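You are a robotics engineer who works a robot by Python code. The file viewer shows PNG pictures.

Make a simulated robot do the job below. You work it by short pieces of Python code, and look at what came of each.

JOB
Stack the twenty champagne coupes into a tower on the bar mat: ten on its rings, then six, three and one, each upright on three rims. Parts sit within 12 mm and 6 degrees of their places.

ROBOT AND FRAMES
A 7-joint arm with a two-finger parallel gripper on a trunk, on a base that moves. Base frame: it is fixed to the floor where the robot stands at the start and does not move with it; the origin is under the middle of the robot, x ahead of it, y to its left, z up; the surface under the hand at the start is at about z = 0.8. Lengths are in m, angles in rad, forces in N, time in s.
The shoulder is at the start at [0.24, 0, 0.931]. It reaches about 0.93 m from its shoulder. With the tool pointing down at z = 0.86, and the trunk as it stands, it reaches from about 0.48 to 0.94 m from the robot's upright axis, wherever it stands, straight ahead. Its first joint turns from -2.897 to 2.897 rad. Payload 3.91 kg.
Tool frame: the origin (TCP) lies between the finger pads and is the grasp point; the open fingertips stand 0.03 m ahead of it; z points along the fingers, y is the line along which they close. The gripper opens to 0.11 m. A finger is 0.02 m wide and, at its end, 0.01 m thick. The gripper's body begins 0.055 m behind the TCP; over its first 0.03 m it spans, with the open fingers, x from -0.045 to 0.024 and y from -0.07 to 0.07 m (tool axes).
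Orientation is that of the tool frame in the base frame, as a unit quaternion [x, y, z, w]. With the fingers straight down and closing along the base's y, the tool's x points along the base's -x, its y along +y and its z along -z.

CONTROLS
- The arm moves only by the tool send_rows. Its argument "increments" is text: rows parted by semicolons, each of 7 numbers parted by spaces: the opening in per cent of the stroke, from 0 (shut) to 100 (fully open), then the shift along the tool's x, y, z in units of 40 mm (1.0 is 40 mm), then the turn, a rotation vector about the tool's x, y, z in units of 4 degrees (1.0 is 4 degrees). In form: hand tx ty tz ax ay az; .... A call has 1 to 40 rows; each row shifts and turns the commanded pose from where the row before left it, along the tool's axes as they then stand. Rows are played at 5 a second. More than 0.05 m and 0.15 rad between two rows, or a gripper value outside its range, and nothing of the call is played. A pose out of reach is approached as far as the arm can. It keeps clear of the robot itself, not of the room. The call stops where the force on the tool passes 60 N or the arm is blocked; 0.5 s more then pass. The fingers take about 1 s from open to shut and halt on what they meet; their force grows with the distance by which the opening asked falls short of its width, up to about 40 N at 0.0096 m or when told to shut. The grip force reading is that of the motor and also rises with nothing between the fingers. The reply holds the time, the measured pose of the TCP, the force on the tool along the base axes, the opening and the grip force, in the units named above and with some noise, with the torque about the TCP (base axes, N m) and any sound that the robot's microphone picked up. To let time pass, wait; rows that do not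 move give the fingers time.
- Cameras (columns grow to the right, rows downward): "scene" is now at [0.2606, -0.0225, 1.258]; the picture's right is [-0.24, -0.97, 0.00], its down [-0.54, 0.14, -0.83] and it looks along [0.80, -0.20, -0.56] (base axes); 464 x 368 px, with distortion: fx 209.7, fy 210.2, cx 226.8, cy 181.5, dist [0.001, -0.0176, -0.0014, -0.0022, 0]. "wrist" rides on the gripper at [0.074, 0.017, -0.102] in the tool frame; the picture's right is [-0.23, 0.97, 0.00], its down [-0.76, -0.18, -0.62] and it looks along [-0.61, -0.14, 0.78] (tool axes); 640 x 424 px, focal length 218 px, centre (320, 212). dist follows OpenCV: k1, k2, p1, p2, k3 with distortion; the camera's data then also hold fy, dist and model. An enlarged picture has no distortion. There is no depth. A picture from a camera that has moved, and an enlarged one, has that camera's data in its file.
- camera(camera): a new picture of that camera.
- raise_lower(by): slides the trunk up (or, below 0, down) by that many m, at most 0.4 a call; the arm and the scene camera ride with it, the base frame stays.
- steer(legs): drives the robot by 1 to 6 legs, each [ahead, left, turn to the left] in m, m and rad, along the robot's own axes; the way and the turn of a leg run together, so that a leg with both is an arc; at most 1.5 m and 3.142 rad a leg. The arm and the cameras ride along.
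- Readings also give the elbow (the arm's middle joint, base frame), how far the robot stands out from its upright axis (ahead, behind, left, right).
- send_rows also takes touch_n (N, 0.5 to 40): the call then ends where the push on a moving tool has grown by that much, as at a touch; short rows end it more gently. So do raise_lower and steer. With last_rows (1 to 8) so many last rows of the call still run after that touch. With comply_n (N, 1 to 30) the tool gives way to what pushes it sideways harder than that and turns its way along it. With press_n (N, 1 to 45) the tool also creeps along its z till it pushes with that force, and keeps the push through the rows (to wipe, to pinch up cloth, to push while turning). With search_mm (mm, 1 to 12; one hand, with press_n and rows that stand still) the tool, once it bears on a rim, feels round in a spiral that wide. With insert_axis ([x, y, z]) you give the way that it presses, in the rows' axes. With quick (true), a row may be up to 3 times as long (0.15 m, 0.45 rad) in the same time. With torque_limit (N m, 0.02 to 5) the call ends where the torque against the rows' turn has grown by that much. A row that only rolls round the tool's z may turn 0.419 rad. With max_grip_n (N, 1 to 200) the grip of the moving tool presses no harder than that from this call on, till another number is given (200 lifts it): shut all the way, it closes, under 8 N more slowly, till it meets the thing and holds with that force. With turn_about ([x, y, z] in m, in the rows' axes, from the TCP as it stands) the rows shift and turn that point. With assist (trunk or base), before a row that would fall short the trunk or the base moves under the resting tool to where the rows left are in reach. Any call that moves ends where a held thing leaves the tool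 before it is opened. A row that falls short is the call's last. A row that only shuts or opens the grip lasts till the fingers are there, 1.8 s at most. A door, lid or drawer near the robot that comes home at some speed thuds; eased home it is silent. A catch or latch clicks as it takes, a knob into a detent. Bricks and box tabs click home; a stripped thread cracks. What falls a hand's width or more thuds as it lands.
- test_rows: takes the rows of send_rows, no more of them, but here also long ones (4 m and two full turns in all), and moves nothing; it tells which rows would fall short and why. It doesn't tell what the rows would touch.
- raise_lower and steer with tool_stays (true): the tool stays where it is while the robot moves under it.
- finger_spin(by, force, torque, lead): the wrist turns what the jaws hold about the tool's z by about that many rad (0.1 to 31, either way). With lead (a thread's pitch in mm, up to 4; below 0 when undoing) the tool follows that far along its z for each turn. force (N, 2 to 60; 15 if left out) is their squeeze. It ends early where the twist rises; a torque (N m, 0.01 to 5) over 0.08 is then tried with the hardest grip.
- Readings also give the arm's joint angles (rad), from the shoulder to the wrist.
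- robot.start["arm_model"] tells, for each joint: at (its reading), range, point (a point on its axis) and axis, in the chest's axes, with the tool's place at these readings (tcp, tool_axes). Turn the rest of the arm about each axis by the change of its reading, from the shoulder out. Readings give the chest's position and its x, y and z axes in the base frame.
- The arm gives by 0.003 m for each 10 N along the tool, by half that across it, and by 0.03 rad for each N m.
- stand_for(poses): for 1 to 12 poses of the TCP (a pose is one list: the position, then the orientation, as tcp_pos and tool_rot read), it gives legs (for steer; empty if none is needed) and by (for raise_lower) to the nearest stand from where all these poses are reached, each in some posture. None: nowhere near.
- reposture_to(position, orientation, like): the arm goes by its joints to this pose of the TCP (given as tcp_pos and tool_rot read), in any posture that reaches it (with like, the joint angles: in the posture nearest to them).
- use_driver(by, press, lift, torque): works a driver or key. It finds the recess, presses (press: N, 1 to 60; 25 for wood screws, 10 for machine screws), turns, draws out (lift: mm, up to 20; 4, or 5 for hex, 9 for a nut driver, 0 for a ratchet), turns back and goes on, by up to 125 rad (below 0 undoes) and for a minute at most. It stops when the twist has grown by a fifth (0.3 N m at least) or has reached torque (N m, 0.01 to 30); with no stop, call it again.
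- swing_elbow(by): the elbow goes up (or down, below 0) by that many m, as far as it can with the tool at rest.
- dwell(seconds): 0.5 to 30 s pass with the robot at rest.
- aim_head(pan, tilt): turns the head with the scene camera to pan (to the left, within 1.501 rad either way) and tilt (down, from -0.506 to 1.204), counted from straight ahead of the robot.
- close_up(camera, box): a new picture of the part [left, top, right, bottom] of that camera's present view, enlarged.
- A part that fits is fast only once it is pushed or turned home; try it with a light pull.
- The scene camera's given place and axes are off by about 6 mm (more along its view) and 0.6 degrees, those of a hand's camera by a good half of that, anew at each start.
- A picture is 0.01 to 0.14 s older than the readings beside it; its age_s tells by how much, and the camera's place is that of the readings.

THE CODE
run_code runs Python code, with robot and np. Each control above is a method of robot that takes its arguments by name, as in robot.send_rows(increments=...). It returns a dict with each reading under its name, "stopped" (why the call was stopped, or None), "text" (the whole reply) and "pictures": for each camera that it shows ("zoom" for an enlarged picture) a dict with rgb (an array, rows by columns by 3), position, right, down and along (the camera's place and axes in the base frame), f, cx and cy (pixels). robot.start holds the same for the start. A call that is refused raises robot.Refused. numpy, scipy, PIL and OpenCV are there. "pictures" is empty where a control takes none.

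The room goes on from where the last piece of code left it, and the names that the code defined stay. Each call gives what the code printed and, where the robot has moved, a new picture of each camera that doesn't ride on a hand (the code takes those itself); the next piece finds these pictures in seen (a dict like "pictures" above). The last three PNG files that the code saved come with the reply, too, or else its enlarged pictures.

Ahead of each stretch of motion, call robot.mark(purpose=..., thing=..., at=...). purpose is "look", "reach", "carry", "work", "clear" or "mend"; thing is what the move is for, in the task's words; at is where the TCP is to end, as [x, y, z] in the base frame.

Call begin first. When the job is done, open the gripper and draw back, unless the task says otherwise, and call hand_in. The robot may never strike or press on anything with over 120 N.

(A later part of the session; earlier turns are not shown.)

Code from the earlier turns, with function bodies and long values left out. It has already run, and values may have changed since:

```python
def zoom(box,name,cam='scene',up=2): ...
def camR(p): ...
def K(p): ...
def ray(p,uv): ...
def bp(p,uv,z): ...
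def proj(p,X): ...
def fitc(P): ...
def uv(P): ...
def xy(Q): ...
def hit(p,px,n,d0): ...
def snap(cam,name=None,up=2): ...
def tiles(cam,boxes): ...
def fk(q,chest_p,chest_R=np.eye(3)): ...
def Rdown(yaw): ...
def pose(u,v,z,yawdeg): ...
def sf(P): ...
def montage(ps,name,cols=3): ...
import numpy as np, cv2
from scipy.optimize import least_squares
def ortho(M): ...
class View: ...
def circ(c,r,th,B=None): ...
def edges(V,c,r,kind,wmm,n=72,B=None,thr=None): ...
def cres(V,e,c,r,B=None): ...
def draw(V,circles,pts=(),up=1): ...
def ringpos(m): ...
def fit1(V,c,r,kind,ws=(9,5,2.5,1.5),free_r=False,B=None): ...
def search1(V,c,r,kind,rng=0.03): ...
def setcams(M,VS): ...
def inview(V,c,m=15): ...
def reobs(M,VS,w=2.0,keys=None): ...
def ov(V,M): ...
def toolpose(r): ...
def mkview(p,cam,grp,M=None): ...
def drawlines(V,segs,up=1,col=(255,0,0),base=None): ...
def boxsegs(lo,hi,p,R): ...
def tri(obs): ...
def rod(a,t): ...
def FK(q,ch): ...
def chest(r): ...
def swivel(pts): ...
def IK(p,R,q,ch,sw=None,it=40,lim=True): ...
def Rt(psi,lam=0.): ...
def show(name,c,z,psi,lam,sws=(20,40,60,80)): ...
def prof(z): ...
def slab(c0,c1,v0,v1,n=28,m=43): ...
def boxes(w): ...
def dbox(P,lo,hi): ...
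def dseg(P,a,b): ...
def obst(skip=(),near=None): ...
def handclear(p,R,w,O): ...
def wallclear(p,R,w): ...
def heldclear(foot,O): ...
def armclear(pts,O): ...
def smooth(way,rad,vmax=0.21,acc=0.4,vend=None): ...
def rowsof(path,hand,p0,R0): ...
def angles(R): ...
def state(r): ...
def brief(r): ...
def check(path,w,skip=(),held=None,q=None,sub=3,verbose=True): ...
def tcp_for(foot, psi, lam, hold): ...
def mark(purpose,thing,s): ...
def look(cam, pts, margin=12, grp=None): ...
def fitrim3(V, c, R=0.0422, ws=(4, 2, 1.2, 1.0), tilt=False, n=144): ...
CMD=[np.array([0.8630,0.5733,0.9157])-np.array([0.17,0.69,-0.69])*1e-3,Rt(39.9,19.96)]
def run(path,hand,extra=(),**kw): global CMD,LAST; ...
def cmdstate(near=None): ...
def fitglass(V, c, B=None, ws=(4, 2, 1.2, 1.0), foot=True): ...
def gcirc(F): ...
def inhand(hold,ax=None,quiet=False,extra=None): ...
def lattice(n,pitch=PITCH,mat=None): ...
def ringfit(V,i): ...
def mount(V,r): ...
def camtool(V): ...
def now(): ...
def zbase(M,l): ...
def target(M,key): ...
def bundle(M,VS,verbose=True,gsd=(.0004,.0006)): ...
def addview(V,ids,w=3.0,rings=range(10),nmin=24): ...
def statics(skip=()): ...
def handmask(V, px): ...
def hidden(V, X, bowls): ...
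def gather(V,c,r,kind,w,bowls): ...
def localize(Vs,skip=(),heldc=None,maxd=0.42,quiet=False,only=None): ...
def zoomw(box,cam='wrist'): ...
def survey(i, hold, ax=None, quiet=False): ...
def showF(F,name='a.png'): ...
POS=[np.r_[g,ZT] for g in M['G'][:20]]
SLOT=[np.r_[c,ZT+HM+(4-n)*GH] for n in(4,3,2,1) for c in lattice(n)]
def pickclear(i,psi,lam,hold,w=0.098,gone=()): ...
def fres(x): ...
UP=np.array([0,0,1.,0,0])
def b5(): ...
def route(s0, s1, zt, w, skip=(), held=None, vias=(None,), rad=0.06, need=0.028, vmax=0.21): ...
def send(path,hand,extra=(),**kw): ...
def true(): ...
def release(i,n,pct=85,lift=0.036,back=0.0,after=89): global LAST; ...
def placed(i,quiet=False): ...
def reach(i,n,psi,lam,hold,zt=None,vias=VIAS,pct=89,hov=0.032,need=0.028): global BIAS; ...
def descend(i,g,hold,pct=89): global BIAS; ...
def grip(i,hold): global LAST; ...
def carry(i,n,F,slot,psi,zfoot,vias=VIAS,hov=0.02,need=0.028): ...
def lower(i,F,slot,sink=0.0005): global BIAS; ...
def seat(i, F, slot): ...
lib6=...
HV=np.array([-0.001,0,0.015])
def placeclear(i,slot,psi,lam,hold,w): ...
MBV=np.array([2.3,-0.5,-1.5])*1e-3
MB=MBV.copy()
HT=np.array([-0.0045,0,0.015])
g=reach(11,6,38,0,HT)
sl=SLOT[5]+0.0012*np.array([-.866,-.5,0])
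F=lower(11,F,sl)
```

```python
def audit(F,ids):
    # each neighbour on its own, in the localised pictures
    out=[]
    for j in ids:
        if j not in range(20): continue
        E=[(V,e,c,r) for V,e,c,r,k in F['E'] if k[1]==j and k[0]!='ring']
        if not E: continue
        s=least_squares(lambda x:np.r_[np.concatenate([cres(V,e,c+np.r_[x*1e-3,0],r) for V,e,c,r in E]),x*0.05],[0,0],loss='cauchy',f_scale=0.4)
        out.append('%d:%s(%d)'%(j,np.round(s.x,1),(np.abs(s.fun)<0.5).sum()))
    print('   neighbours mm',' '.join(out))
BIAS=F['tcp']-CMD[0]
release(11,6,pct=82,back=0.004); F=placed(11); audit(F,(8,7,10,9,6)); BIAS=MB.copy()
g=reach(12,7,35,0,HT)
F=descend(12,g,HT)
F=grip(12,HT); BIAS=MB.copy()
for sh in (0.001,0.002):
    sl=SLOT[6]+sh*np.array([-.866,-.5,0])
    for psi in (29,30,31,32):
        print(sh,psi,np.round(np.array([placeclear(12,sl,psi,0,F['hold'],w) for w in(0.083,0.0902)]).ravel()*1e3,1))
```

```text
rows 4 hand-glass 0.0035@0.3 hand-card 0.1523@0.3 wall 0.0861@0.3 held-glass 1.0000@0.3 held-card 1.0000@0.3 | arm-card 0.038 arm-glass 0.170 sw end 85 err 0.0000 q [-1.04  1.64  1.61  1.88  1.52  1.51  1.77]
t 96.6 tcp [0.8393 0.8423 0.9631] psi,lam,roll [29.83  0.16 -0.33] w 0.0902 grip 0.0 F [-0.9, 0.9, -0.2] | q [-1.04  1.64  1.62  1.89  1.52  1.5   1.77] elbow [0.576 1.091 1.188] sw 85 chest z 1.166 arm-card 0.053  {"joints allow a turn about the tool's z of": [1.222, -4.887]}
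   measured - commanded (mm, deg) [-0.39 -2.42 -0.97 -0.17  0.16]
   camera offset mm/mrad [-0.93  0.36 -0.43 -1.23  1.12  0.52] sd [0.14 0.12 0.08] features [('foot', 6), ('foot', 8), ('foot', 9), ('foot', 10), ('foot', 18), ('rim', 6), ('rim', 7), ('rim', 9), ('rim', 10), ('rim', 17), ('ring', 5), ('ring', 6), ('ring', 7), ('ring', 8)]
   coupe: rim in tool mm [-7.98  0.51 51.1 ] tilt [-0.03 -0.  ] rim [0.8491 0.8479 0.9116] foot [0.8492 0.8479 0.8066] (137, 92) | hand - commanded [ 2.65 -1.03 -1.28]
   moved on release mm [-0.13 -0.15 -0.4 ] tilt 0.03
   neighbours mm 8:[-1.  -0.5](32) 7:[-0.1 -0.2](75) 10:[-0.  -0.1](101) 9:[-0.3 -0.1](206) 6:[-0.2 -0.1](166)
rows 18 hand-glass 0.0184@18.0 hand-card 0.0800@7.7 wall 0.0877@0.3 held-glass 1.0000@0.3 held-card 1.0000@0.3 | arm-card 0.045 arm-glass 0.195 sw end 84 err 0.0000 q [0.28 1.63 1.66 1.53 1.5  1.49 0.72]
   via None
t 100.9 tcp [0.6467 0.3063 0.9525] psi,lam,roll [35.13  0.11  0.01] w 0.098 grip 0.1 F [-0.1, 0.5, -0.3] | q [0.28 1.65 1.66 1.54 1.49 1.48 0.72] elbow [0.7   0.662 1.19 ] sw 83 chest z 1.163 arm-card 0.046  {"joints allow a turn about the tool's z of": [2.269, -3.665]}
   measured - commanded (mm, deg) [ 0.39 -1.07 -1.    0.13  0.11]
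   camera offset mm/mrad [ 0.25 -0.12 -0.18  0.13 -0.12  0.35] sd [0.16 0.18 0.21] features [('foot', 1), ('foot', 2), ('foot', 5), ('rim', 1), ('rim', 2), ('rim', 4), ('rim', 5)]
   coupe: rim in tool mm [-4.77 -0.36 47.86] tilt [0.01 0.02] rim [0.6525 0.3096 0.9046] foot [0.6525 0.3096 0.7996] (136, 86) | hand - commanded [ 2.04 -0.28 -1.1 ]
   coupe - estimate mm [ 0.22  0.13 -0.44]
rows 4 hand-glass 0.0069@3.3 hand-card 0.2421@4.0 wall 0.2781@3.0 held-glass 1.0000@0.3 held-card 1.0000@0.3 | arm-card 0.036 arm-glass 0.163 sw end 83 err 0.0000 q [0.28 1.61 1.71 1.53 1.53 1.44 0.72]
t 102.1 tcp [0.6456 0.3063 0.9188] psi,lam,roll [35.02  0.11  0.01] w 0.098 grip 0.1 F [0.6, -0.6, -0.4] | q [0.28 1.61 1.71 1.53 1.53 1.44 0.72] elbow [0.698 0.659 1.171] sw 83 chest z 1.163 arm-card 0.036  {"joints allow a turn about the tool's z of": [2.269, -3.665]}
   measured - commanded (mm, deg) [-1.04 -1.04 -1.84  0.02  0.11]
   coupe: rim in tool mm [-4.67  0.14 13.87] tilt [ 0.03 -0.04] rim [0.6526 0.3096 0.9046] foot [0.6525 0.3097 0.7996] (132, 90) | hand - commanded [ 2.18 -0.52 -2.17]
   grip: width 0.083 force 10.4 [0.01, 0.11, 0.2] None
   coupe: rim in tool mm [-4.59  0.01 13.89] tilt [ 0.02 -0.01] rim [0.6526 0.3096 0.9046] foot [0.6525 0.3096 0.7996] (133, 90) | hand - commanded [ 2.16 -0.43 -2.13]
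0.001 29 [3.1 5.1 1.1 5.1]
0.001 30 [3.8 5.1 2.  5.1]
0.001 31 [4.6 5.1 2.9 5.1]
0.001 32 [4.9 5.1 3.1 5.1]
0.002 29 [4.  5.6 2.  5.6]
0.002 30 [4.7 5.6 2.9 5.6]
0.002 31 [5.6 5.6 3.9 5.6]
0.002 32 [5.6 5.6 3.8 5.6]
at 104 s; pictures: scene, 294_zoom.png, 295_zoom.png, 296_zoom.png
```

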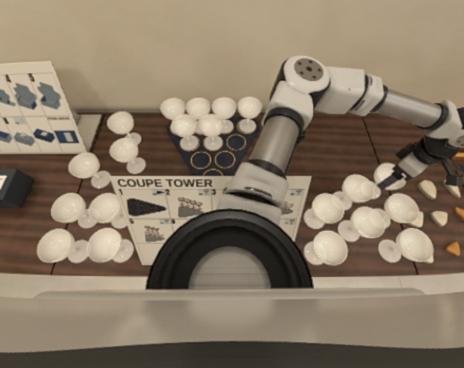

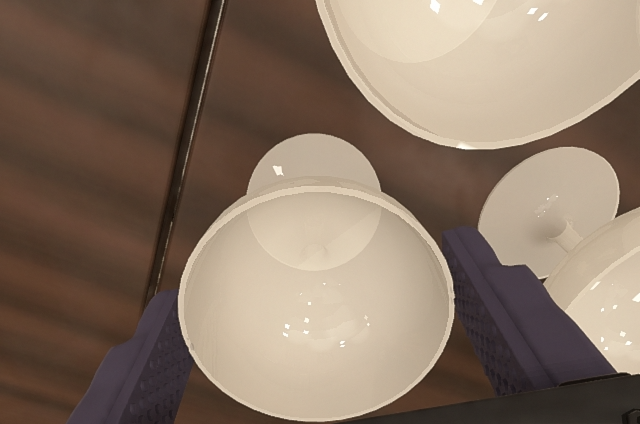

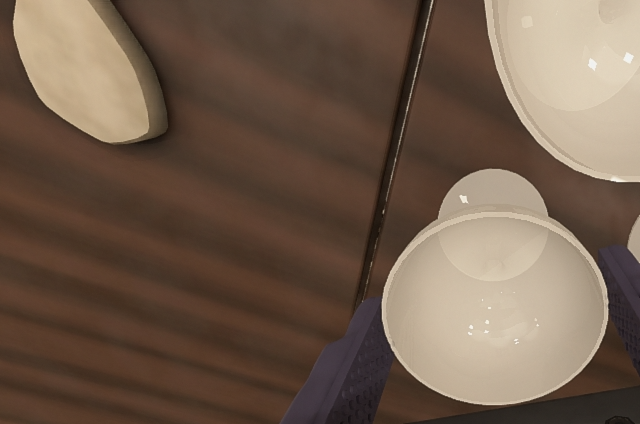

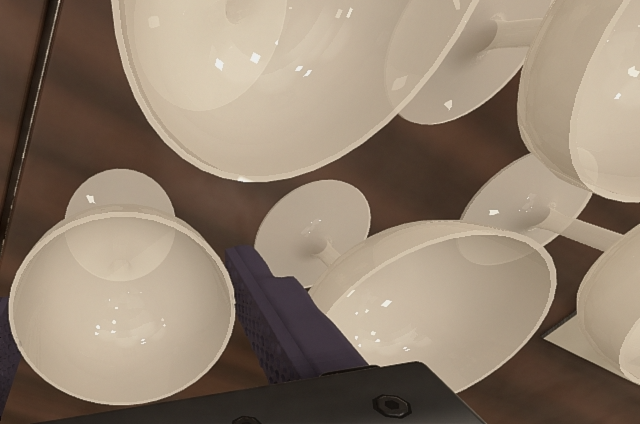

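```python
sl=SLOT[6]+0.0018*np.array([-.866,-.5,0])
F=carry(12,7,F,sl,31.5,0.87,vias=[(0.755,0.42)],hov=0.022)
F=lower(12,F,sl); showF(F,'b.png')
print('finger clearance when opened',handclear(F['tcp'],Rt(*true()[3:]),0.0902,obst((12,))))
```

```text
rows 18 hand-glass 0.0080@18.0 hand-card 0.1273@11.3 wall 0.0867@17.3 held-glass 0.0098@18.0 held-card 0.0800@0.3 | arm-card 0.038 arm-glass 0.174 sw end 84 err 0.0000 q [-0.85  1.64  1.65  1.87  1.53  1.48  1.57]
   via (0.755, 0.42)
   margin at speed 0.0080
t 107.8 tcp [0.8444 0.7543 0.9479] psi,lam,roll [31.1   0.26 -0.2 ] w 0.0829 grip 10.1 F [0.6, 0.8, -1.1] | q [-0.85  1.64  1.65  1.88  1.53  1.48  1.57] elbow [0.629 1.044 1.183] sw 84 chest z 1.162 arm-card 0.047  {'mean force': [-0.18, 0.07, -1.61], "joints allow a turn about the tool's z of": [1.396, -4.538]}
   measured - commanded (mm, deg) [ 1.11 -2.18 -1.49 -0.4   0.26]
   camera offset mm/mrad [-0.07  0.18 -0.61 -0.08  0.75 -0.45] sd [0.16 0.16 0.15] features [('foot', 6), ('foot', 9), ('foot', 11), ('rim', 6), ('rim', 9), ('rim', 11), ('ring', 6), ('ring', 7), ('ring', 8)]
   coupe: rim in tool mm [-4.65 -0.01 14.05] tilt [-0.15  0.1 ] rim [0.8494 0.7567 0.9333] foot [0.8497 0.7565 0.8283] (124, 91) | hand - commanded [ 2.15 -2.07 -2.01]
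rows 6 hand-glass 0.0053@4.3 hand-card 0.1522@6.0 wall 0.0868@0.3 held-glass 0.0053@6.0 held-card 0.0800@0.3 | arm-card 0.039 arm-glass 0.164 sw end 84 err 0.0000 q [-0.85  1.61  1.68  1.87  1.56  1.45  1.57]
t 109.6 tcp [0.8434 0.756  0.9264] psi,lam,roll [31.1   0.24 -0.09] w 0.0829 grip 10.2 F [-0.4, 0.5, -0.9] | q [-0.85  1.62  1.68  1.88  1.56  1.45  1.57] elbow [0.627 1.043 1.175] sw 84 chest z 1.162 arm-card 0.040  {'mean force': [0.03, 0.43, -1.47], "joints allow a turn about the tool's z of": [1.396, -4.538]}
   measured - commanded (mm, deg) [ 0.47 -1.44 -1.5  -0.4   0.24]
   camera offset mm/mrad [-1.23 -0.73 -0.05 -0.55  0.25  0.27] sd [0.15 0.15 0.12] features [('foot', 6), ('foot', 7), ('foot', 9), ('foot', 11), ('rim', 6), ('rim', 9), ('rim', 11), ('ring', 6), ('ring', 7), ('ring', 8)]
   coupe: rim in tool mm [-4.64 -0.   14.  ] tilt [-0.07  0.1 ] rim [0.8497 0.7584 0.9125] foot [0.8498 0.7583 0.8075] (127, 89) | hand - commanded [ 2.77 -1.41 -1.41]
   set down: off its slot mm [ 0.39 -0.1 ] foot z 0.8075 mean force [0.03, 0.43, -1.47]
finger clearance when opened 0.003788875712711568
at 110 s; pictures: scene, b.png
```

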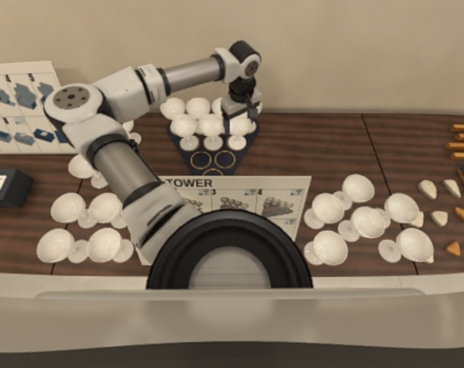

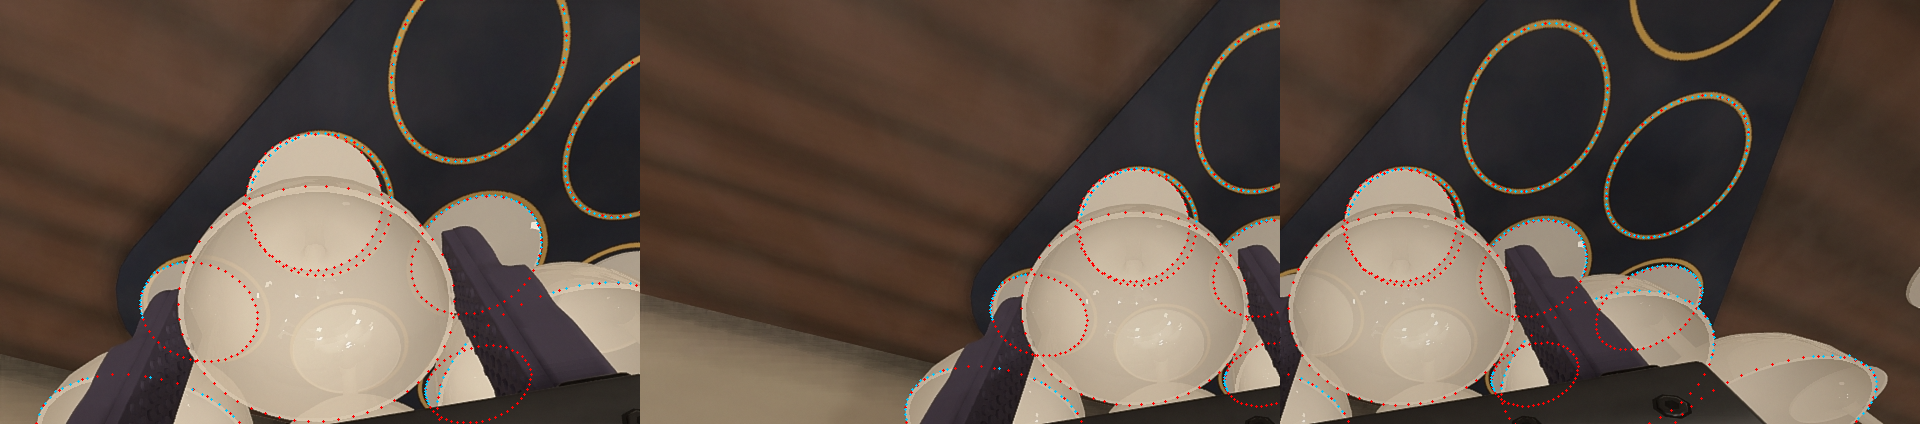

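```python
lib6=lib6.replace("sink=0.0002","sink=0.0007").replace("gap=F['foot'][2]-slot[2];","gap=F['foot'][2]-slot[2]+0.0003;").replace("gap>0.0003","gap>0.0005").replace("(gap+0.0002)","(gap+0.0004)"); exec(lib6)
BIAS=F['tcp']-CMD[0]
F=seat(12,F,sl); BIAS=F['tcp']-CMD[0]
release(12,7,pct=82,back=0.004); F=placed(12); audit(F,(8,7,10,9,6,11)); BIAS=MB.copy()
g=reach(5,8,32,0,HV)
F=descend(5,g,HV)
F=grip(5,HV); BIAS=MB.copy(); showF(F)
print([POS[i] for i in (8,7,10,9,6,11,12)])
```

```text
t 110.4 tcp [0.8432 0.7563 0.9258] psi,lam,roll [31.1   0.24 -0.09] w 0.0829 grip 10.5 F [0.2, -0.8, 0.7] | q [-0.85  1.61  1.68  1.88  1.57  1.45  1.57] elbow [0.627 1.043 1.175] sw 84 chest z 1.162 arm-card 0.039  {'mean force': [0.3, -0.22, 0.41], "joints allow a turn about the tool's z of": [1.396, -4.538]}
   measured - commanded (mm, deg) [ 0.19 -1.16 -0.93 -0.4   0.24]
   coupe: rim in tool mm [-4.62  0.   13.98] tilt [0.   0.16] rim [0.8499 0.7586 0.9117] foot [0.8499 0.7583 0.8067] (127, 89) | hand - commanded [ 2.95 -1.34 -1.03]
rows 4 hand-glass 0.0037@0.3 hand-card 0.1529@0.3 wall 0.0849@0.3 held-glass 1.0000@0.3 held-card 1.0000@0.3 | arm-card 0.041 arm-glass 0.168 sw end 84 err 0.0000 q [-0.85  1.66  1.62  1.88  1.5   1.49  1.56]
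t 112.3 tcp [0.8398 0.7548 0.9611] psi,lam,roll [31.33  0.24 -0.09] w 0.09 grip 0.0 F [-0.2, -0.7, 0.4] | q [-0.86  1.66  1.62  1.9   1.5   1.49  1.56] elbow [0.626 1.046 1.191] sw 84 chest z 1.162 arm-card 0.054  {"joints allow a turn about the tool's z of": [1.396, -4.712]}
   measured - commanded (mm, deg) [ 0.2  -0.62 -1.63 -0.17  0.24]
   camera offset mm/mrad [-0.53  1.01  0.86 -0.11  0.13 -0.09] sd [0.16 0.15 0.11] features [('foot', 6), ('foot', 7), ('foot', 9), ('foot', 11), ('rim', 6), ('rim', 9), ('rim', 10), ('rim', 11), ('ring', 6), ('ring', 7), ('ring', 8), ('ring', 9)]
   coupe: rim in tool mm [-8.46 -1.43 50.15] tilt [0.05 0.09] rim [0.8501 0.7585 0.9116] foot [0.85   0.7583 0.8066] (138, 87) | hand - commanded [ 2.37 -0.04 -0.99]
   moved on release mm [ 0.1   0.14 -0.4 ] tilt 0.10
   neighbours mm 7:[-0.5 -0.1](24) 10:[ 0.  -0.1](75) 9:[-0. -0.](107) 6:[-0.3 -0.1](49) 11:[-0.1 -0.2](169)
rows 14 hand-glass 0.0184@14.0 hand-card 0.0663@6.0 wall 0.0871@0.3 held-glass 1.0000@0.3 held-card 1.0000@0.3 | arm-card 0.051 arm-glass 0.195 sw end 82 err 0.0000 q [0.   1.68 1.66 1.98 1.5  1.45 0.61]
   via None
t 115.5 tcp [0.6097 0.4167 0.9516] psi,lam,roll [31.67  0.23  0.03] w 0.098 grip 0.0 F [0.2, 0.7, -0.8] | q [0.01 1.67 1.65 1.98 1.51 1.46 0.61] elbow [0.721 0.757 1.199] sw 83 chest z 1.162 arm-card 0.049  {"joints allow a turn about the tool's z of": [2.269, -3.665]}
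   measured - commanded (mm, deg) [-1.42 -1.61 -1.9  -0.33  0.23]
   camera offset mm/mrad [-0.65 -0.02 -0.29  0.11  0.11  0.16] sd [0.15 0.17 0.16] features [('foot', 1), ('foot', 4), ('rim', 1), ('rim', 2), ('rim', 4)]
   coupe: rim in tool mm [-1.96  0.77 47.01] tilt [-0.02 -0.01] rim [0.6145 0.4184 0.9048] foot [0.6146 0.4184 0.7998] (137, 86) | hand - commanded [ 1.99 -1.69 -1.73]
   coupe - estimate mm [ 0.24  0.09 -0.24]
rows 4 hand-glass 0.0069@2.0 hand-card 0.1272@4.0 wall 0.3149@3.0 held-glass 1.0000@0.3 held-card 1.0000@0.3 | arm-card 0.040 arm-glass 0.164 sw end 83 err 0.0000 q [0.01 1.63 1.71 1.97 1.57 1.42 0.6 ]
t 116.7 tcp [0.6117 0.4184 0.9202] psi,lam,roll [31.67  0.13 -0.1 ] w 0.098 grip 0.0 F [0.3, 0.4, 1.1] | q [0.01 1.64 1.71 1.98 1.57 1.42 0.6 ] elbow [0.725 0.756 1.18 ] sw 83 chest z 1.162 arm-card 0.041  {"joints allow a turn about the tool's z of": [2.269, -3.491]}
   measured - commanded (mm, deg) [ 0.3  -0.47 -1.29 -0.33  0.13]
   coupe: rim in tool mm [-0.97 -0.4  15.85] tilt [-0.04  0.  ] rim [0.6144 0.4185 0.9048] foot [0.6145 0.4185 0.7998] (139, 89) | hand - commanded [ 1.92 -0.62 -0.89]
   grip: width 0.0834 force 11.3 [0.01, -0.1, 0.05] None
   coupe: rim in tool mm [-0.9   0.01 15.92] tilt [-0.03 -0.  ] rim [0.6142 0.4188 0.9048] foot [0.6143 0.4188 0.7998] (139, 89) | hand - commanded [ 1.98 -0.61 -0.82]
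[array([0.9261, 0.9842, 0.807 ]), array([0.9268, 0.8963, 0.807 ]), array([0.9275, 0.8054, 0.807 ]), array([0.9292, 0.7155, 0.807 ]), array([0.8497, 0.9382, 0.807 ]), array([0.8491, 0.8479, 0.807 ]), array([0.85  , 0.7584, 0.807 ])]
at 118 s; pictures: scene, a.png
```

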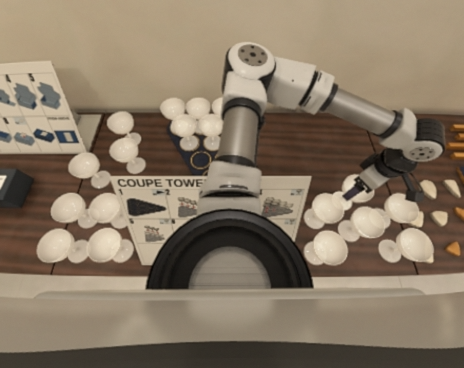

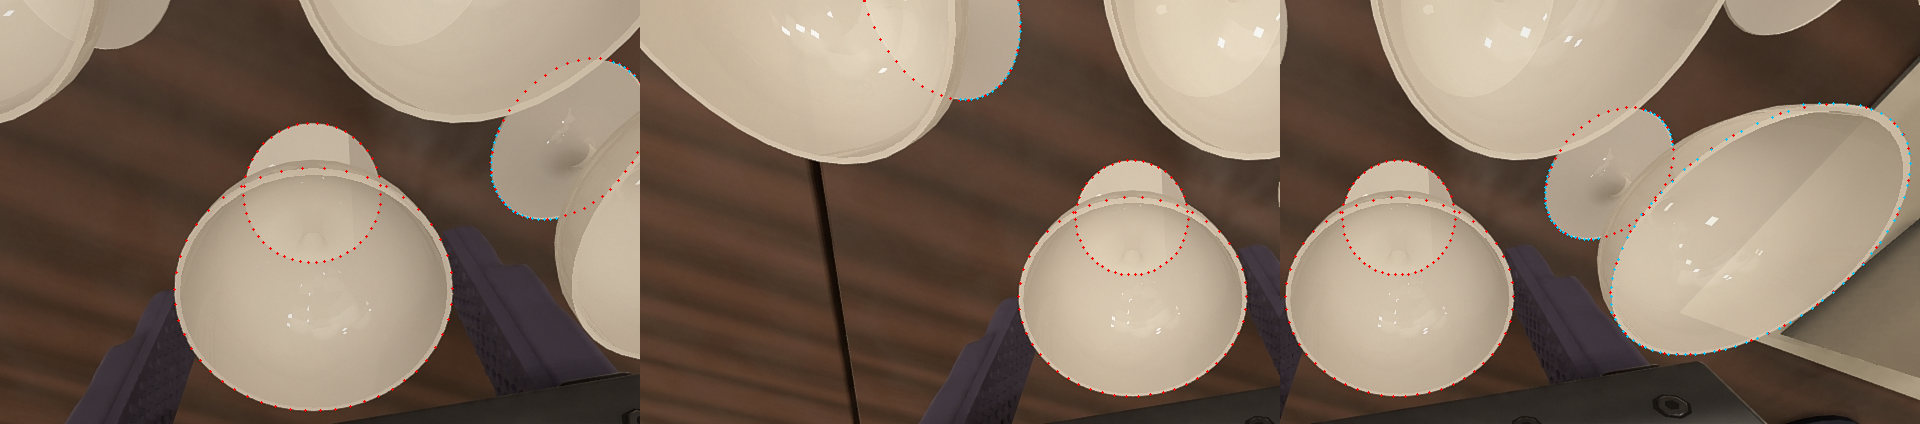

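```python
sl=SLOT[7]+[-0.0005,0,0]
F=carry(5,8,F,sl,12,0.875,vias=[(0.745,0.53),(0.76,0.52)],need=0.04)
F=lower(5,F,sl); showF(F,'b.png')
```

```text
rows 19 hand-glass 0.0172@19.0 hand-card 0.0673@9.0 wall 0.1713@18.0 held-glass 0.0093@19.0 held-card 0.0800@0.3 | arm-card 0.039 arm-glass 0.175 sw end 88 err 0.0000 q [-1.28  1.59  1.61  2.1   1.57  1.53  2.11]
   via (0.745, 0.53)
   margin at speed 0.0007
Traceback (most recent call last):
  File "code48", line 2, in <module>
    F=carry(5,8,F,sl,12,0.875,vias=[(0.745,0.53),(0.76,0.52)],need=0.04)
AssertionError
at 118 s; pictures: none, as the robot has not moved
```

```python
F=carry(5,8,F,sl,12,0.94,vias=[(0.745,0.56),(0.76,0.52)],need=0.04)
F=lower(5,F,sl); showF(F,'b.png')
```

```text
rows 22 hand-glass 0.0172@22.0 hand-card 0.0816@22.0 wall 0.1713@19.0 held-glass 0.0093@22.0 held-card 0.0800@0.3 | arm-card 0.007 arm-glass 0.144 sw end 97 err 0.0000 q [-1.28  1.46  1.53  2.1   1.65  1.66  2.11]
   via (0.745, 0.56)
Traceback (most recent call last):
  File "code49", line 1, in <module>
    F=carry(5,8,F,sl,12,0.94,vias=[(0.745,0.56),(0.76,0.52)],need=0.04)
AssertionError
at 118 s; pictures: none, as the robot has not moved
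```

```python
s0=true(); t=tcp_for(sl,12,0,F['hold']); dz=t[2]-sl[2]
for zf,via in((0.875,(0.745,0.53)),(0.875,(0.75,0.47)),(0.885,(0.75,0.5))):
    path,res,arm=route(s0,t+UP*0.02,zf+dz,0.084,skip=(5,),held=F['hold'],vias=[via])
    vl=np.linalg.norm(np.diff(path[:,:2],axis=0),axis=1)/0.2
    print(np.round(res[2::3,4]*1e3),np.round(vl,2),np.round(arm[:,2]))
```

```text
rows 19 hand-glass 0.0172@19.0 hand-card 0.0673@9.0 wall 0.1713@18.0 held-glass 0.0093@19.0 held-card 0.0800@0.3 | arm-card 0.039 arm-glass 0.175 sw end 88 err 0.0000 q [-1.28  1.59  1.61  2.1   1.57  1.53  2.11]
   via (0.745, 0.53)
[17. 24. 47. 48. 62. 81. 80. 80. 80. 74. 46. 28. 22. 26. 16. 24. 18. 11.  9.] [0.   0.01 0.07 0.16 0.2  0.2  0.2  0.2  0.2  0.2  0.2  0.2  0.2  0.2  0.19 0.15 0.07 0.01 0.  ] [83. 83. 83. 83. 83. 83. 84. 84. 85. 85. 85. 86. 86. 87. 87. 88. 88. 88. 88.]
rows 19 hand-glass 0.0172@19.0 hand-card 0.0744@9.3 wall 0.1713@18.0 held-glass 0.0093@19.0 held-card 0.0800@0.3 | arm-card 0.040 arm-glass 0.176 sw end 88 err 0.0000 q [-1.28  1.6   1.61  2.1   1.57  1.52  2.11]
   via (0.75, 0.47)
[17. 25. 50. 65. 88. 80. 80. 80. 80. 79. 50. 28. 20. 27. 16. 22. 19. 12.  9.] [0.   0.01 0.08 0.18 0.2  0.2  0.2  0.2  0.2  0.2  0.2  0.2  0.2  0.2  0.2  0.17 0.08 0.01 0.  ] [83. 83. 83. 83. 83. 84. 84. 84. 84. 85. 85. 86. 86. 87. 87. 87. 88. 88. 88.]
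rows 19 hand-glass 0.0172@19.0 hand-card 0.0762@9.3 wall 0.1713@18.0 held-glass 0.0093@19.0 held-card 0.0800@0.3 | arm-card 0.035 arm-glass 0.176 sw end 89 err 0.0000 q [-1.28  1.58  1.6   2.1   1.58  1.54  2.11]
   via (0.75, 0.5)
[17. 24. 42. 51. 70. 80. 80. 80. 80. 73. 44. 22. 15. 21. 11. 21. 19. 12.  9.] [0.   0.   0.06 0.16 0.2  0.2  0.2  0.2  0.2  0.2  0.2  0.2  0.2  0.2  0.2  0.16 0.06 0.   0.  ] [83. 83. 83. 83. 83. 84. 84. 85. 85. 85. 86. 86. 87. 88. 88. 89. 89. 89. 89.]
at 118 s; pictures: none, as the robot has not moved
```

```python
F=carry(5,8,F,sl,12,0.872,vias=[[(0.738,0.53),(0.745,0.85)]])
F=lower(5,F,sl); showF(F,'b.png')
```

```text
rows 19 hand-glass 0.0172@19.0 hand-card 0.0555@8.7 wall 0.1713@18.0 held-glass 0.0093@19.0 held-card 0.0800@0.3 | arm-card 0.040 arm-glass 0.176 sw end 88 err 0.0000 q [-1.28  1.6   1.61  2.1   1.57  1.52  2.11]
   via [(0.738, 0.53), (0.745, 0.85)]
   margin at speed 0.0093
t 122.6 tcp [0.7676 0.8907 0.9472] psi,lam,roll [11.9   0.14 -0.08] w 0.0833 grip 10.1 F [-0.2, 0.1, -0.8] | q [-1.29  1.6   1.61  2.11  1.57  1.52  2.11] elbow [0.499 1.132 1.173] sw 87 chest z 1.161 arm-card 0.040  {'mean force': [-0.11, 0.13, -1.65], "joints allow a turn about the tool's z of": [0.873, -5.061]}
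   measured - commanded (mm, deg) [-0.49 -2.14 -2.22 -0.1   0.14]
   camera offset mm/mrad [ 0.16 -1.05 -0.02 -0.43  0.59  0.25] sd [0.17 0.16 0.12] features [('foot', 12), ('foot', 17), ('foot', 18), ('rim', 6), ('rim', 12), ('ring', 7), ('ring', 8), ('ring', 9)]
   coupe: rim in tool mm [-0.95 -0.01 16.04] tilt [-0.01 -0.  ] rim [0.7716 0.8923 0.9319] foot [0.7716 0.8923 0.8269] (136, 87) | hand - commanded [ 2.57 -0.68 -1.45]
rows 6 hand-glass 0.0162@1.3 hand-card 0.0785@6.0 wall 0.1712@0.3 held-glass 0.0058@5.7 held-card 0.0800@0.3 | arm-card 0.028 arm-glass 0.166 sw end 87 err 0.0000 q [-1.28  1.58  1.65  2.1   1.61  1.49  2.11]
t 124.4 tcp [0.7682 0.8908 0.9278] psi,lam,roll [11.9   0.14 -0.08] w 0.0833 grip 10.8 F [0.5, -0.6, 0.9] | q [-1.29  1.57  1.65  2.11  1.61  1.5   2.1 ] elbow [0.496 1.131 1.156] sw 88 chest z 1.161 arm-card 0.025  {'mean force': [0.31, -0.06, 0.96], "joints allow a turn about the tool's z of": [0.873, -5.061]}
   measured - commanded (mm, deg) [ 0.28 -2.13 -1.03 -0.1   0.14]
   camera offset mm/mrad [-0.66  0.46 -1.28  0.18  0.67 -0.01] sd [0.16 0.16 0.12] features [('foot', 12), ('foot', 17), ('foot', 18), ('rim', 6), ('rim', 11), ('rim', 12), ('ring', 7), ('ring', 8), ('ring', 9)]
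   coupe: rim in tool mm [-0.91 -0.   15.91] tilt [0.09 0.02] rim [0.7712 0.8919 0.9118] foot [0.7711 0.8918 0.8068] (135, 78) | hand - commanded [ 2.41 -1.29 -1.04]
   set down: off its slot mm [-0.25 -0.68] foot z 0.8068 mean force [0.31, -0.06, 0.96]
at 124 s; pictures: scene, b.png
```

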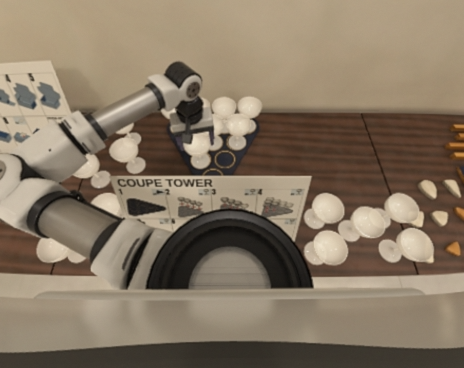

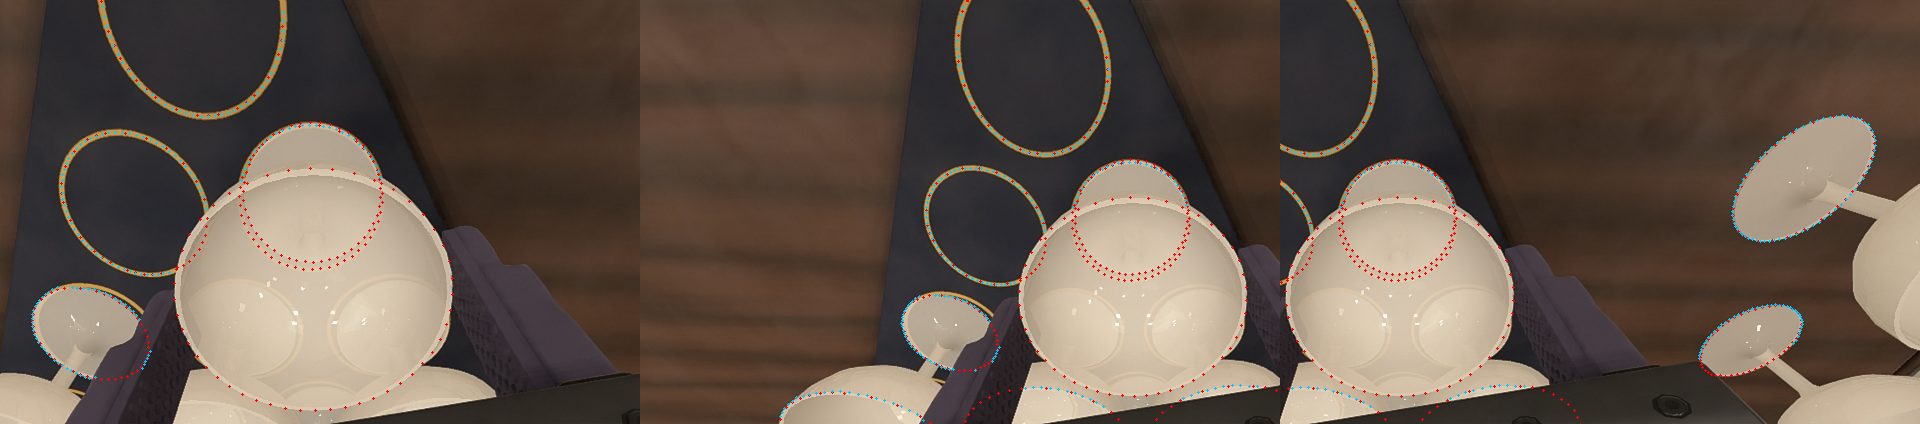

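```python
BIAS=F['tcp']-CMD[0]
release(5,8,lift=0.042); F=placed(5); audit(F,(6,11,12))
mark('clear','elbow, up from the instruction card',true())
r=robot.swing_elbow(by=0.10); LAST=r; brief(r)
F=placed(5); BIAS=F['tcp']-CMD[0]
```

```text
rows 4 hand-glass 0.0160@0.3 hand-card 0.0788@0.3 wall 0.1714@0.3 held-glass 1.0000@0.3 held-card 1.0000@0.3 | arm-card 0.029 arm-glass 0.171 sw end 88 err 0.0000 q [-1.29  1.62  1.56  2.11  1.52  1.55  2.11]
t 126.2 tcp [0.7673 0.891  0.968 ] psi,lam,roll [11.9   0.25 -0.04] w 0.0933 grip 0.0 F [-0.4, 0.9, 1.1] | q [-1.29  1.62  1.56  2.12  1.53  1.55  2.1 ] elbow [0.497 1.133 1.177] sw 88 chest z 1.161 arm-card 0.052  {"joints allow a turn about the tool's z of": [0.873, -5.236]}
   measured - commanded (mm, deg) [-0.64 -1.92 -2.83 -0.1   0.25]
   camera offset mm/mrad [ 0.67  0.59 -0.06  0.22  0.51 -0.65] sd [0.14 0.13 0.1 ] features [('foot', 6), ('foot', 7), ('foot', 12), ('foot', 17), ('foot', 18), ('rim', 6), ('rim', 11), ('rim', 12), ('rim', 17), ('rim', 18), ('ring', 7), ('ring', 8), ('ring', 9)]
   coupe: rim in tool mm [-1.78  0.   56.7 ] tilt [0.11 0.08] rim [0.7713 0.892  0.9117] foot [0.7711 0.8919 0.8067] (137, 77) | hand - commanded [ 1.43 -1.29 -2.35]
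   moved on release mm [ 0.11  0.1  -0.25] tilt 0.13
   neighbours mm 6:[-0.2  0. ](141) 11:[-0.1 -0.1](81) 12:[-0.2 -0.1](126)
t 127.2 tcp [0.7674 0.8908 0.9678] psi,lam,roll [11.9   0.25 -0.04] w 0.0933 grip 0.1 F [-0.7, 0.4, 0.4] | q [-1.27  1.89  1.72  2.12  1.37  1.28  2.14] elbow [0.496 1.112 1.271] sw 70 chest z 1.161 arm-card 0.107  
   camera offset mm/mrad [ 0.82  0.65  0.08  0.86  0.36 -0.54] sd [0.14 0.13 0.1 ] features [('foot', 6), ('foot', 7), ('foot', 11), ('foot', 12), ('foot', 17), ('foot', 18), ('rim', 6), ('rim', 11), ('rim', 12), ('rim', 17), ('rim', 18), ('ring', 7), ('ring', 8), ('ring', 9)]
   coupe: rim in tool mm [-1.6   0.15 56.54] tilt [0.11 0.08] rim [0.7713 0.892  0.9118] foot [0.771  0.8919 0.8068] (136, 78) | hand - commanded [ 1.6  -1.49 -2.5 ]
   moved on release mm [-0.01  0.03 -0.23] tilt 0.14
at 127 s; pictures: scene, 349_zoom.png, 350_zoom.png, 351_zoom.png
```

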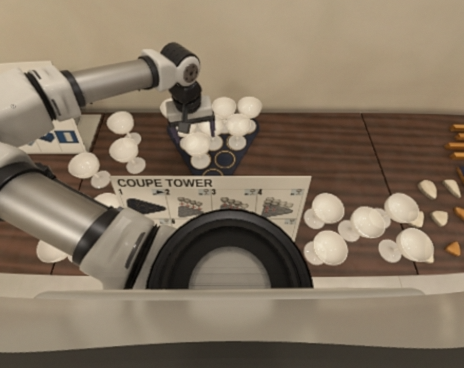

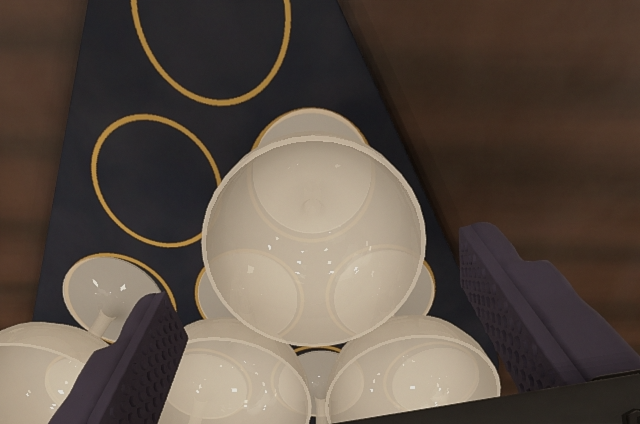

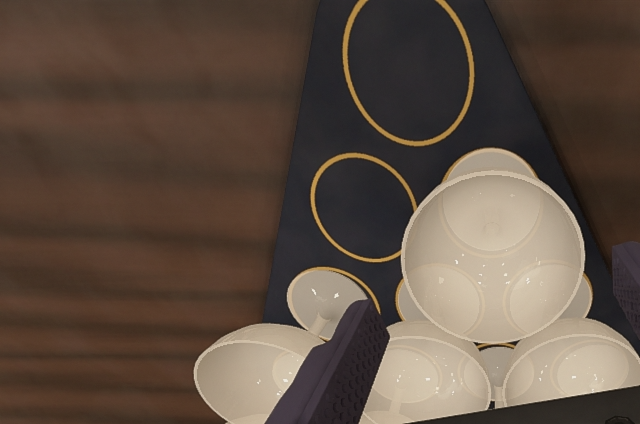

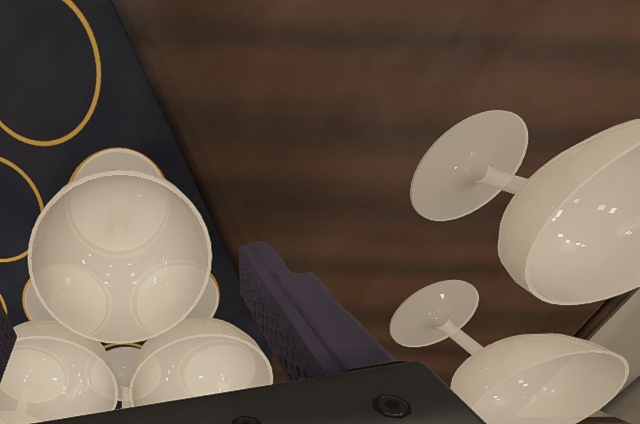

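```python
BIAS=MB.copy()
VI2=[None,(0.72,0.56),(0.74,0.53),(0.75,0.5),(0.76,0.47)]
print([ (ps,np.round(np.array(pickclear(1,ps,0,HT))*1e3)) for ps in (10,20,30,40)])
g=reach(1,9,20,0,HT,vias=VI2,need=0.025)
F=descend(1,g,HT)
F=grip(1,HT); BIAS=MB.copy(); showF(F)
for sh in (0.0015,0.0025):
    sl=SLOT[8]+sh*np.array([-.866,-.5,0])
    for psi in (29,30,31,32):
        print(sh,psi,np.round(np.array([placeclear(1,sl,psi,0,F['hold'],w) for w in(0.083,0.0902)]).ravel()*1e3,1))
```

```text
[(10, array([ 11.,  28., 392.])), (20, array([ 19.,  25., 386.])), (30, array([ 26.,  23., 378.])), (40, array([ 16.,  24., 373.]))]
rows 18 hand-glass 0.0184@18.0 hand-card 0.0247@17.0 wall 0.1715@0.3 held-glass 1.0000@0.3 held-card 1.0000@0.3 | arm-card 0.065 arm-glass 0.195 sw end 64 err 0.0000 q [-0.17  1.98  1.76  2.37  1.4   1.15  0.66]
   via (0.75, 0.5)
t 131.2 tcp [0.5475 0.5161 0.9514] psi,lam,roll [19.82  0.05 -0.22] w 0.0975 grip 0.0 F [0.6, 0.8, -0.3] | q [-0.18  1.86  1.7   2.37  1.47  1.27  0.63] elbow [0.711 0.826 1.257] sw 72 chest z 1.161 arm-card 0.058  {"joints allow a turn about the tool's z of": [2.269, -3.665]}
   measured - commanded (mm, deg) [-1.03 -3.33 -2.1  -0.18  0.05]
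   camera offset mm/mrad [ 0.32  0.18  0.56  0.14 -0.05  0.39] sd [0.19 0.17 0.22] features [('foot', 2), ('foot', 4), ('rim', 2), ('rim', 4)]
   coupe: rim in tool mm [-5.8   1.42 46.77] tilt [ 0.01 -0.  ] rim [0.5554 0.5206 0.9051] foot [0.5554 0.5206 0.8001] (139, 90) | hand - commanded [ 1.77 -2.12 -1.6 ]
   coupe - estimate mm [0.37 0.14 0.14]
rows 4 hand-glass 0.0069@3.3 hand-card 0.0250@1.7 wall 0.3855@3.0 held-glass 1.0000@0.3 held-card 1.0000@0.3 | arm-card 0.033 arm-glass 0.163 sw end 72 err 0.0000 q [-0.17  1.82  1.79  2.37  1.55  1.24  0.62]
t 132.3 tcp [0.5493 0.52   0.9206] psi,lam,roll [19.82  0.05 -0.22] w 0.0975 grip 0.0 F [-0.8, -0.4, 0.1] | q [-0.17  1.82  1.79  2.37  1.56  1.24  0.61] elbow [0.714 0.818 1.241] sw 72 chest z 1.161 arm-card 0.032  {"joints allow a turn about the tool's z of": [2.269, -3.665]}
   measured - commanded (mm, deg) [ 0.27 -0.42 -1.13 -0.18  0.05]
   coupe: rim in tool mm [-3.11 -0.41 15.25] tilt [0.08 0.03] rim [0.5556 0.5206 0.9049] foot [0.5554 0.5205 0.7999] (138, 91) | hand - commanded [ 3.47 -0.51 -1.56]
   grip: width 0.0823 force 10.0 [0.07, -0.05, -0.09] None
   coupe: rim in tool mm [-3.13 -0.09 15.3 ] tilt [0.05 0.08] rim [0.5555 0.5208 0.9049] foot [0.5554 0.5207 0.7999] (138, 90) | hand - commanded [ 3.44 -0.56 -1.52]
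0.0015 29 [2.7 5.7 0.9 5.7]
0.0015 30 [3.3 5.7 1.4 5.7]
0.0015 31 [3.6 5.7 1.8 5.7]
0.0015 32 [2.9 5.7 0.9 5.7]
0.0025 29 [3.4 6.2 1.5 6.2]
0.0025 30 [4.2 6.2 2.3 6.2]
0.0025 31 [4.6 6.2 2.8 6.2]
0.0025 32 [3.8 6.2 1.8 6.2]
at 134 s; pictures: scene, a.png
```

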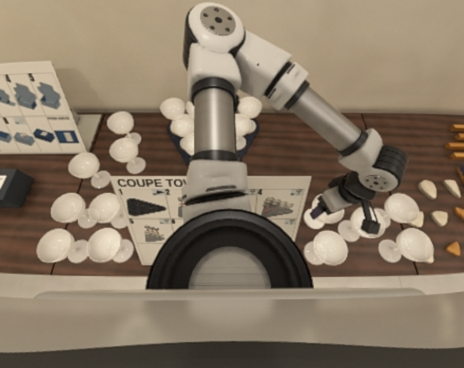

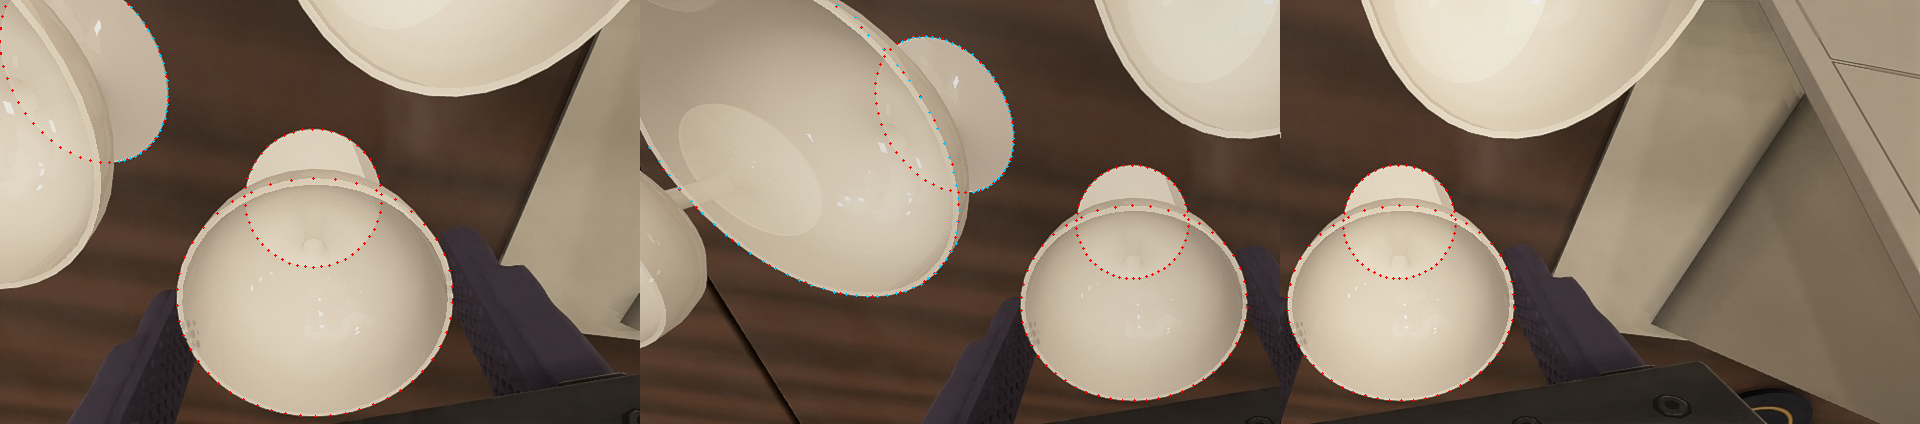

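```python
sl=SLOT[8]+0.0025*np.array([-.866,-.5,0])
F=carry(1,9,F,sl,30.8,0.872,vias=[(0.72,0.50),(0.74,0.48),(0.75,0.46)],hov=0.022,need=0.024)
F=lower(1,F,sl); showF(F,'b.png')
print('finger clearance when opened',handclear(F['tcp'],Rt(*true()[3:]),0.0896,obst((1,))))
```

```text
rows 16 hand-glass 0.0086@16.0 hand-card 0.0303@1.3 wall 0.1644@15.3 held-glass 0.0104@16.0 held-card 0.0602@3.0 | arm-card 0.039 arm-glass 0.177 sw end 75 err 0.0000 q [-1.07  1.79  1.71  2.15  1.46  1.33  1.55]
   via (0.72, 0.5)
   margin at speed 0.0082
t 137.6 tcp [0.7674 0.7987 0.9485] psi,lam,roll [30.64  0.11  0.01] w 0.0823 grip 9.5 F [0.0, -0.1, -0.8] | q [-1.07  1.77  1.7   2.15  1.48  1.35  1.54] elbow [0.567 1.091 1.23 ] sw 76 chest z 1.162 arm-card 0.090  {'mean force': [-0.23, 0.05, -1.66], "joints allow a turn about the tool's z of": [1.396, -4.538]}
   measured - commanded (mm, deg) [ 1.68 -2.06 -2.3  -0.16  0.11]
   camera offset mm/mrad [-0.45 -0.34 -0.74 -0.19  0.06 -0.08] sd [0.16 0.16 0.16] features [('foot', 5), ('foot', 12), ('rim', 5), ('rim', 12), ('rim', 18), ('ring', 8), ('ring', 9)]
   coupe: rim in tool mm [-3.22 -0.1  15.53] tilt [0.08 0.1 ] rim [0.7714 0.8008 0.9335] foot [0.7712 0.8006 0.8285] (132, 89) | hand - commanded [ 2.79 -1.47 -1.81]
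rows 6 hand-glass 0.0044@1.7 hand-card 0.0759@6.0 wall 0.1642@0.3 held-glass 0.0060@5.7 held-card 0.0800@0.3 | arm-card 0.079 arm-glass 0.165 sw end 76 err 0.0000 q [-1.06  1.74  1.75  2.15  1.52  1.32  1.54]
t 139.4 tcp [0.7659 0.7977 0.9273] psi,lam,roll [30.64  0.11  0.01] w 0.0823 grip 9.9 F [0.6, -0.2, -0.2] | q [-1.06  1.74  1.75  2.15  1.52  1.32  1.53] elbow [0.565 1.089 1.217] sw 76 chest z 1.162 arm-card 0.080  {'mean force': [0.31, 0.27, -0.73], "joints allow a turn about the tool's z of": [1.396, -4.538]}
   measured - commanded (mm, deg) [ 0.32 -3.74 -1.34 -0.16  0.11]
   camera offset mm/mrad [-0.43 -1.21  0.52 -0.78 -0.1  -0.06] sd [0.15 0.13 0.14] features [('foot', 5), ('foot', 6), ('foot', 9), ('foot', 12), ('foot', 18), ('rim', 5), ('rim', 12), ('ring', 8), ('ring', 9)]
   coupe: rim in tool mm [-3.19 -0.09 15.43] tilt [0.1  0.02] rim [0.7713 0.8012 0.9117] foot [0.7711 0.8012 0.8067] (138, 89) | hand - commanded [ 2.89 -1.69 -1.52]
   set down: off its slot mm [ 0.31 -0.6 ] foot z 0.8067 mean force [0.31, 0.27, -0.73]
finger clearance when opened 0.002837912426844502
at 139 s; pictures: scene, b.png
```

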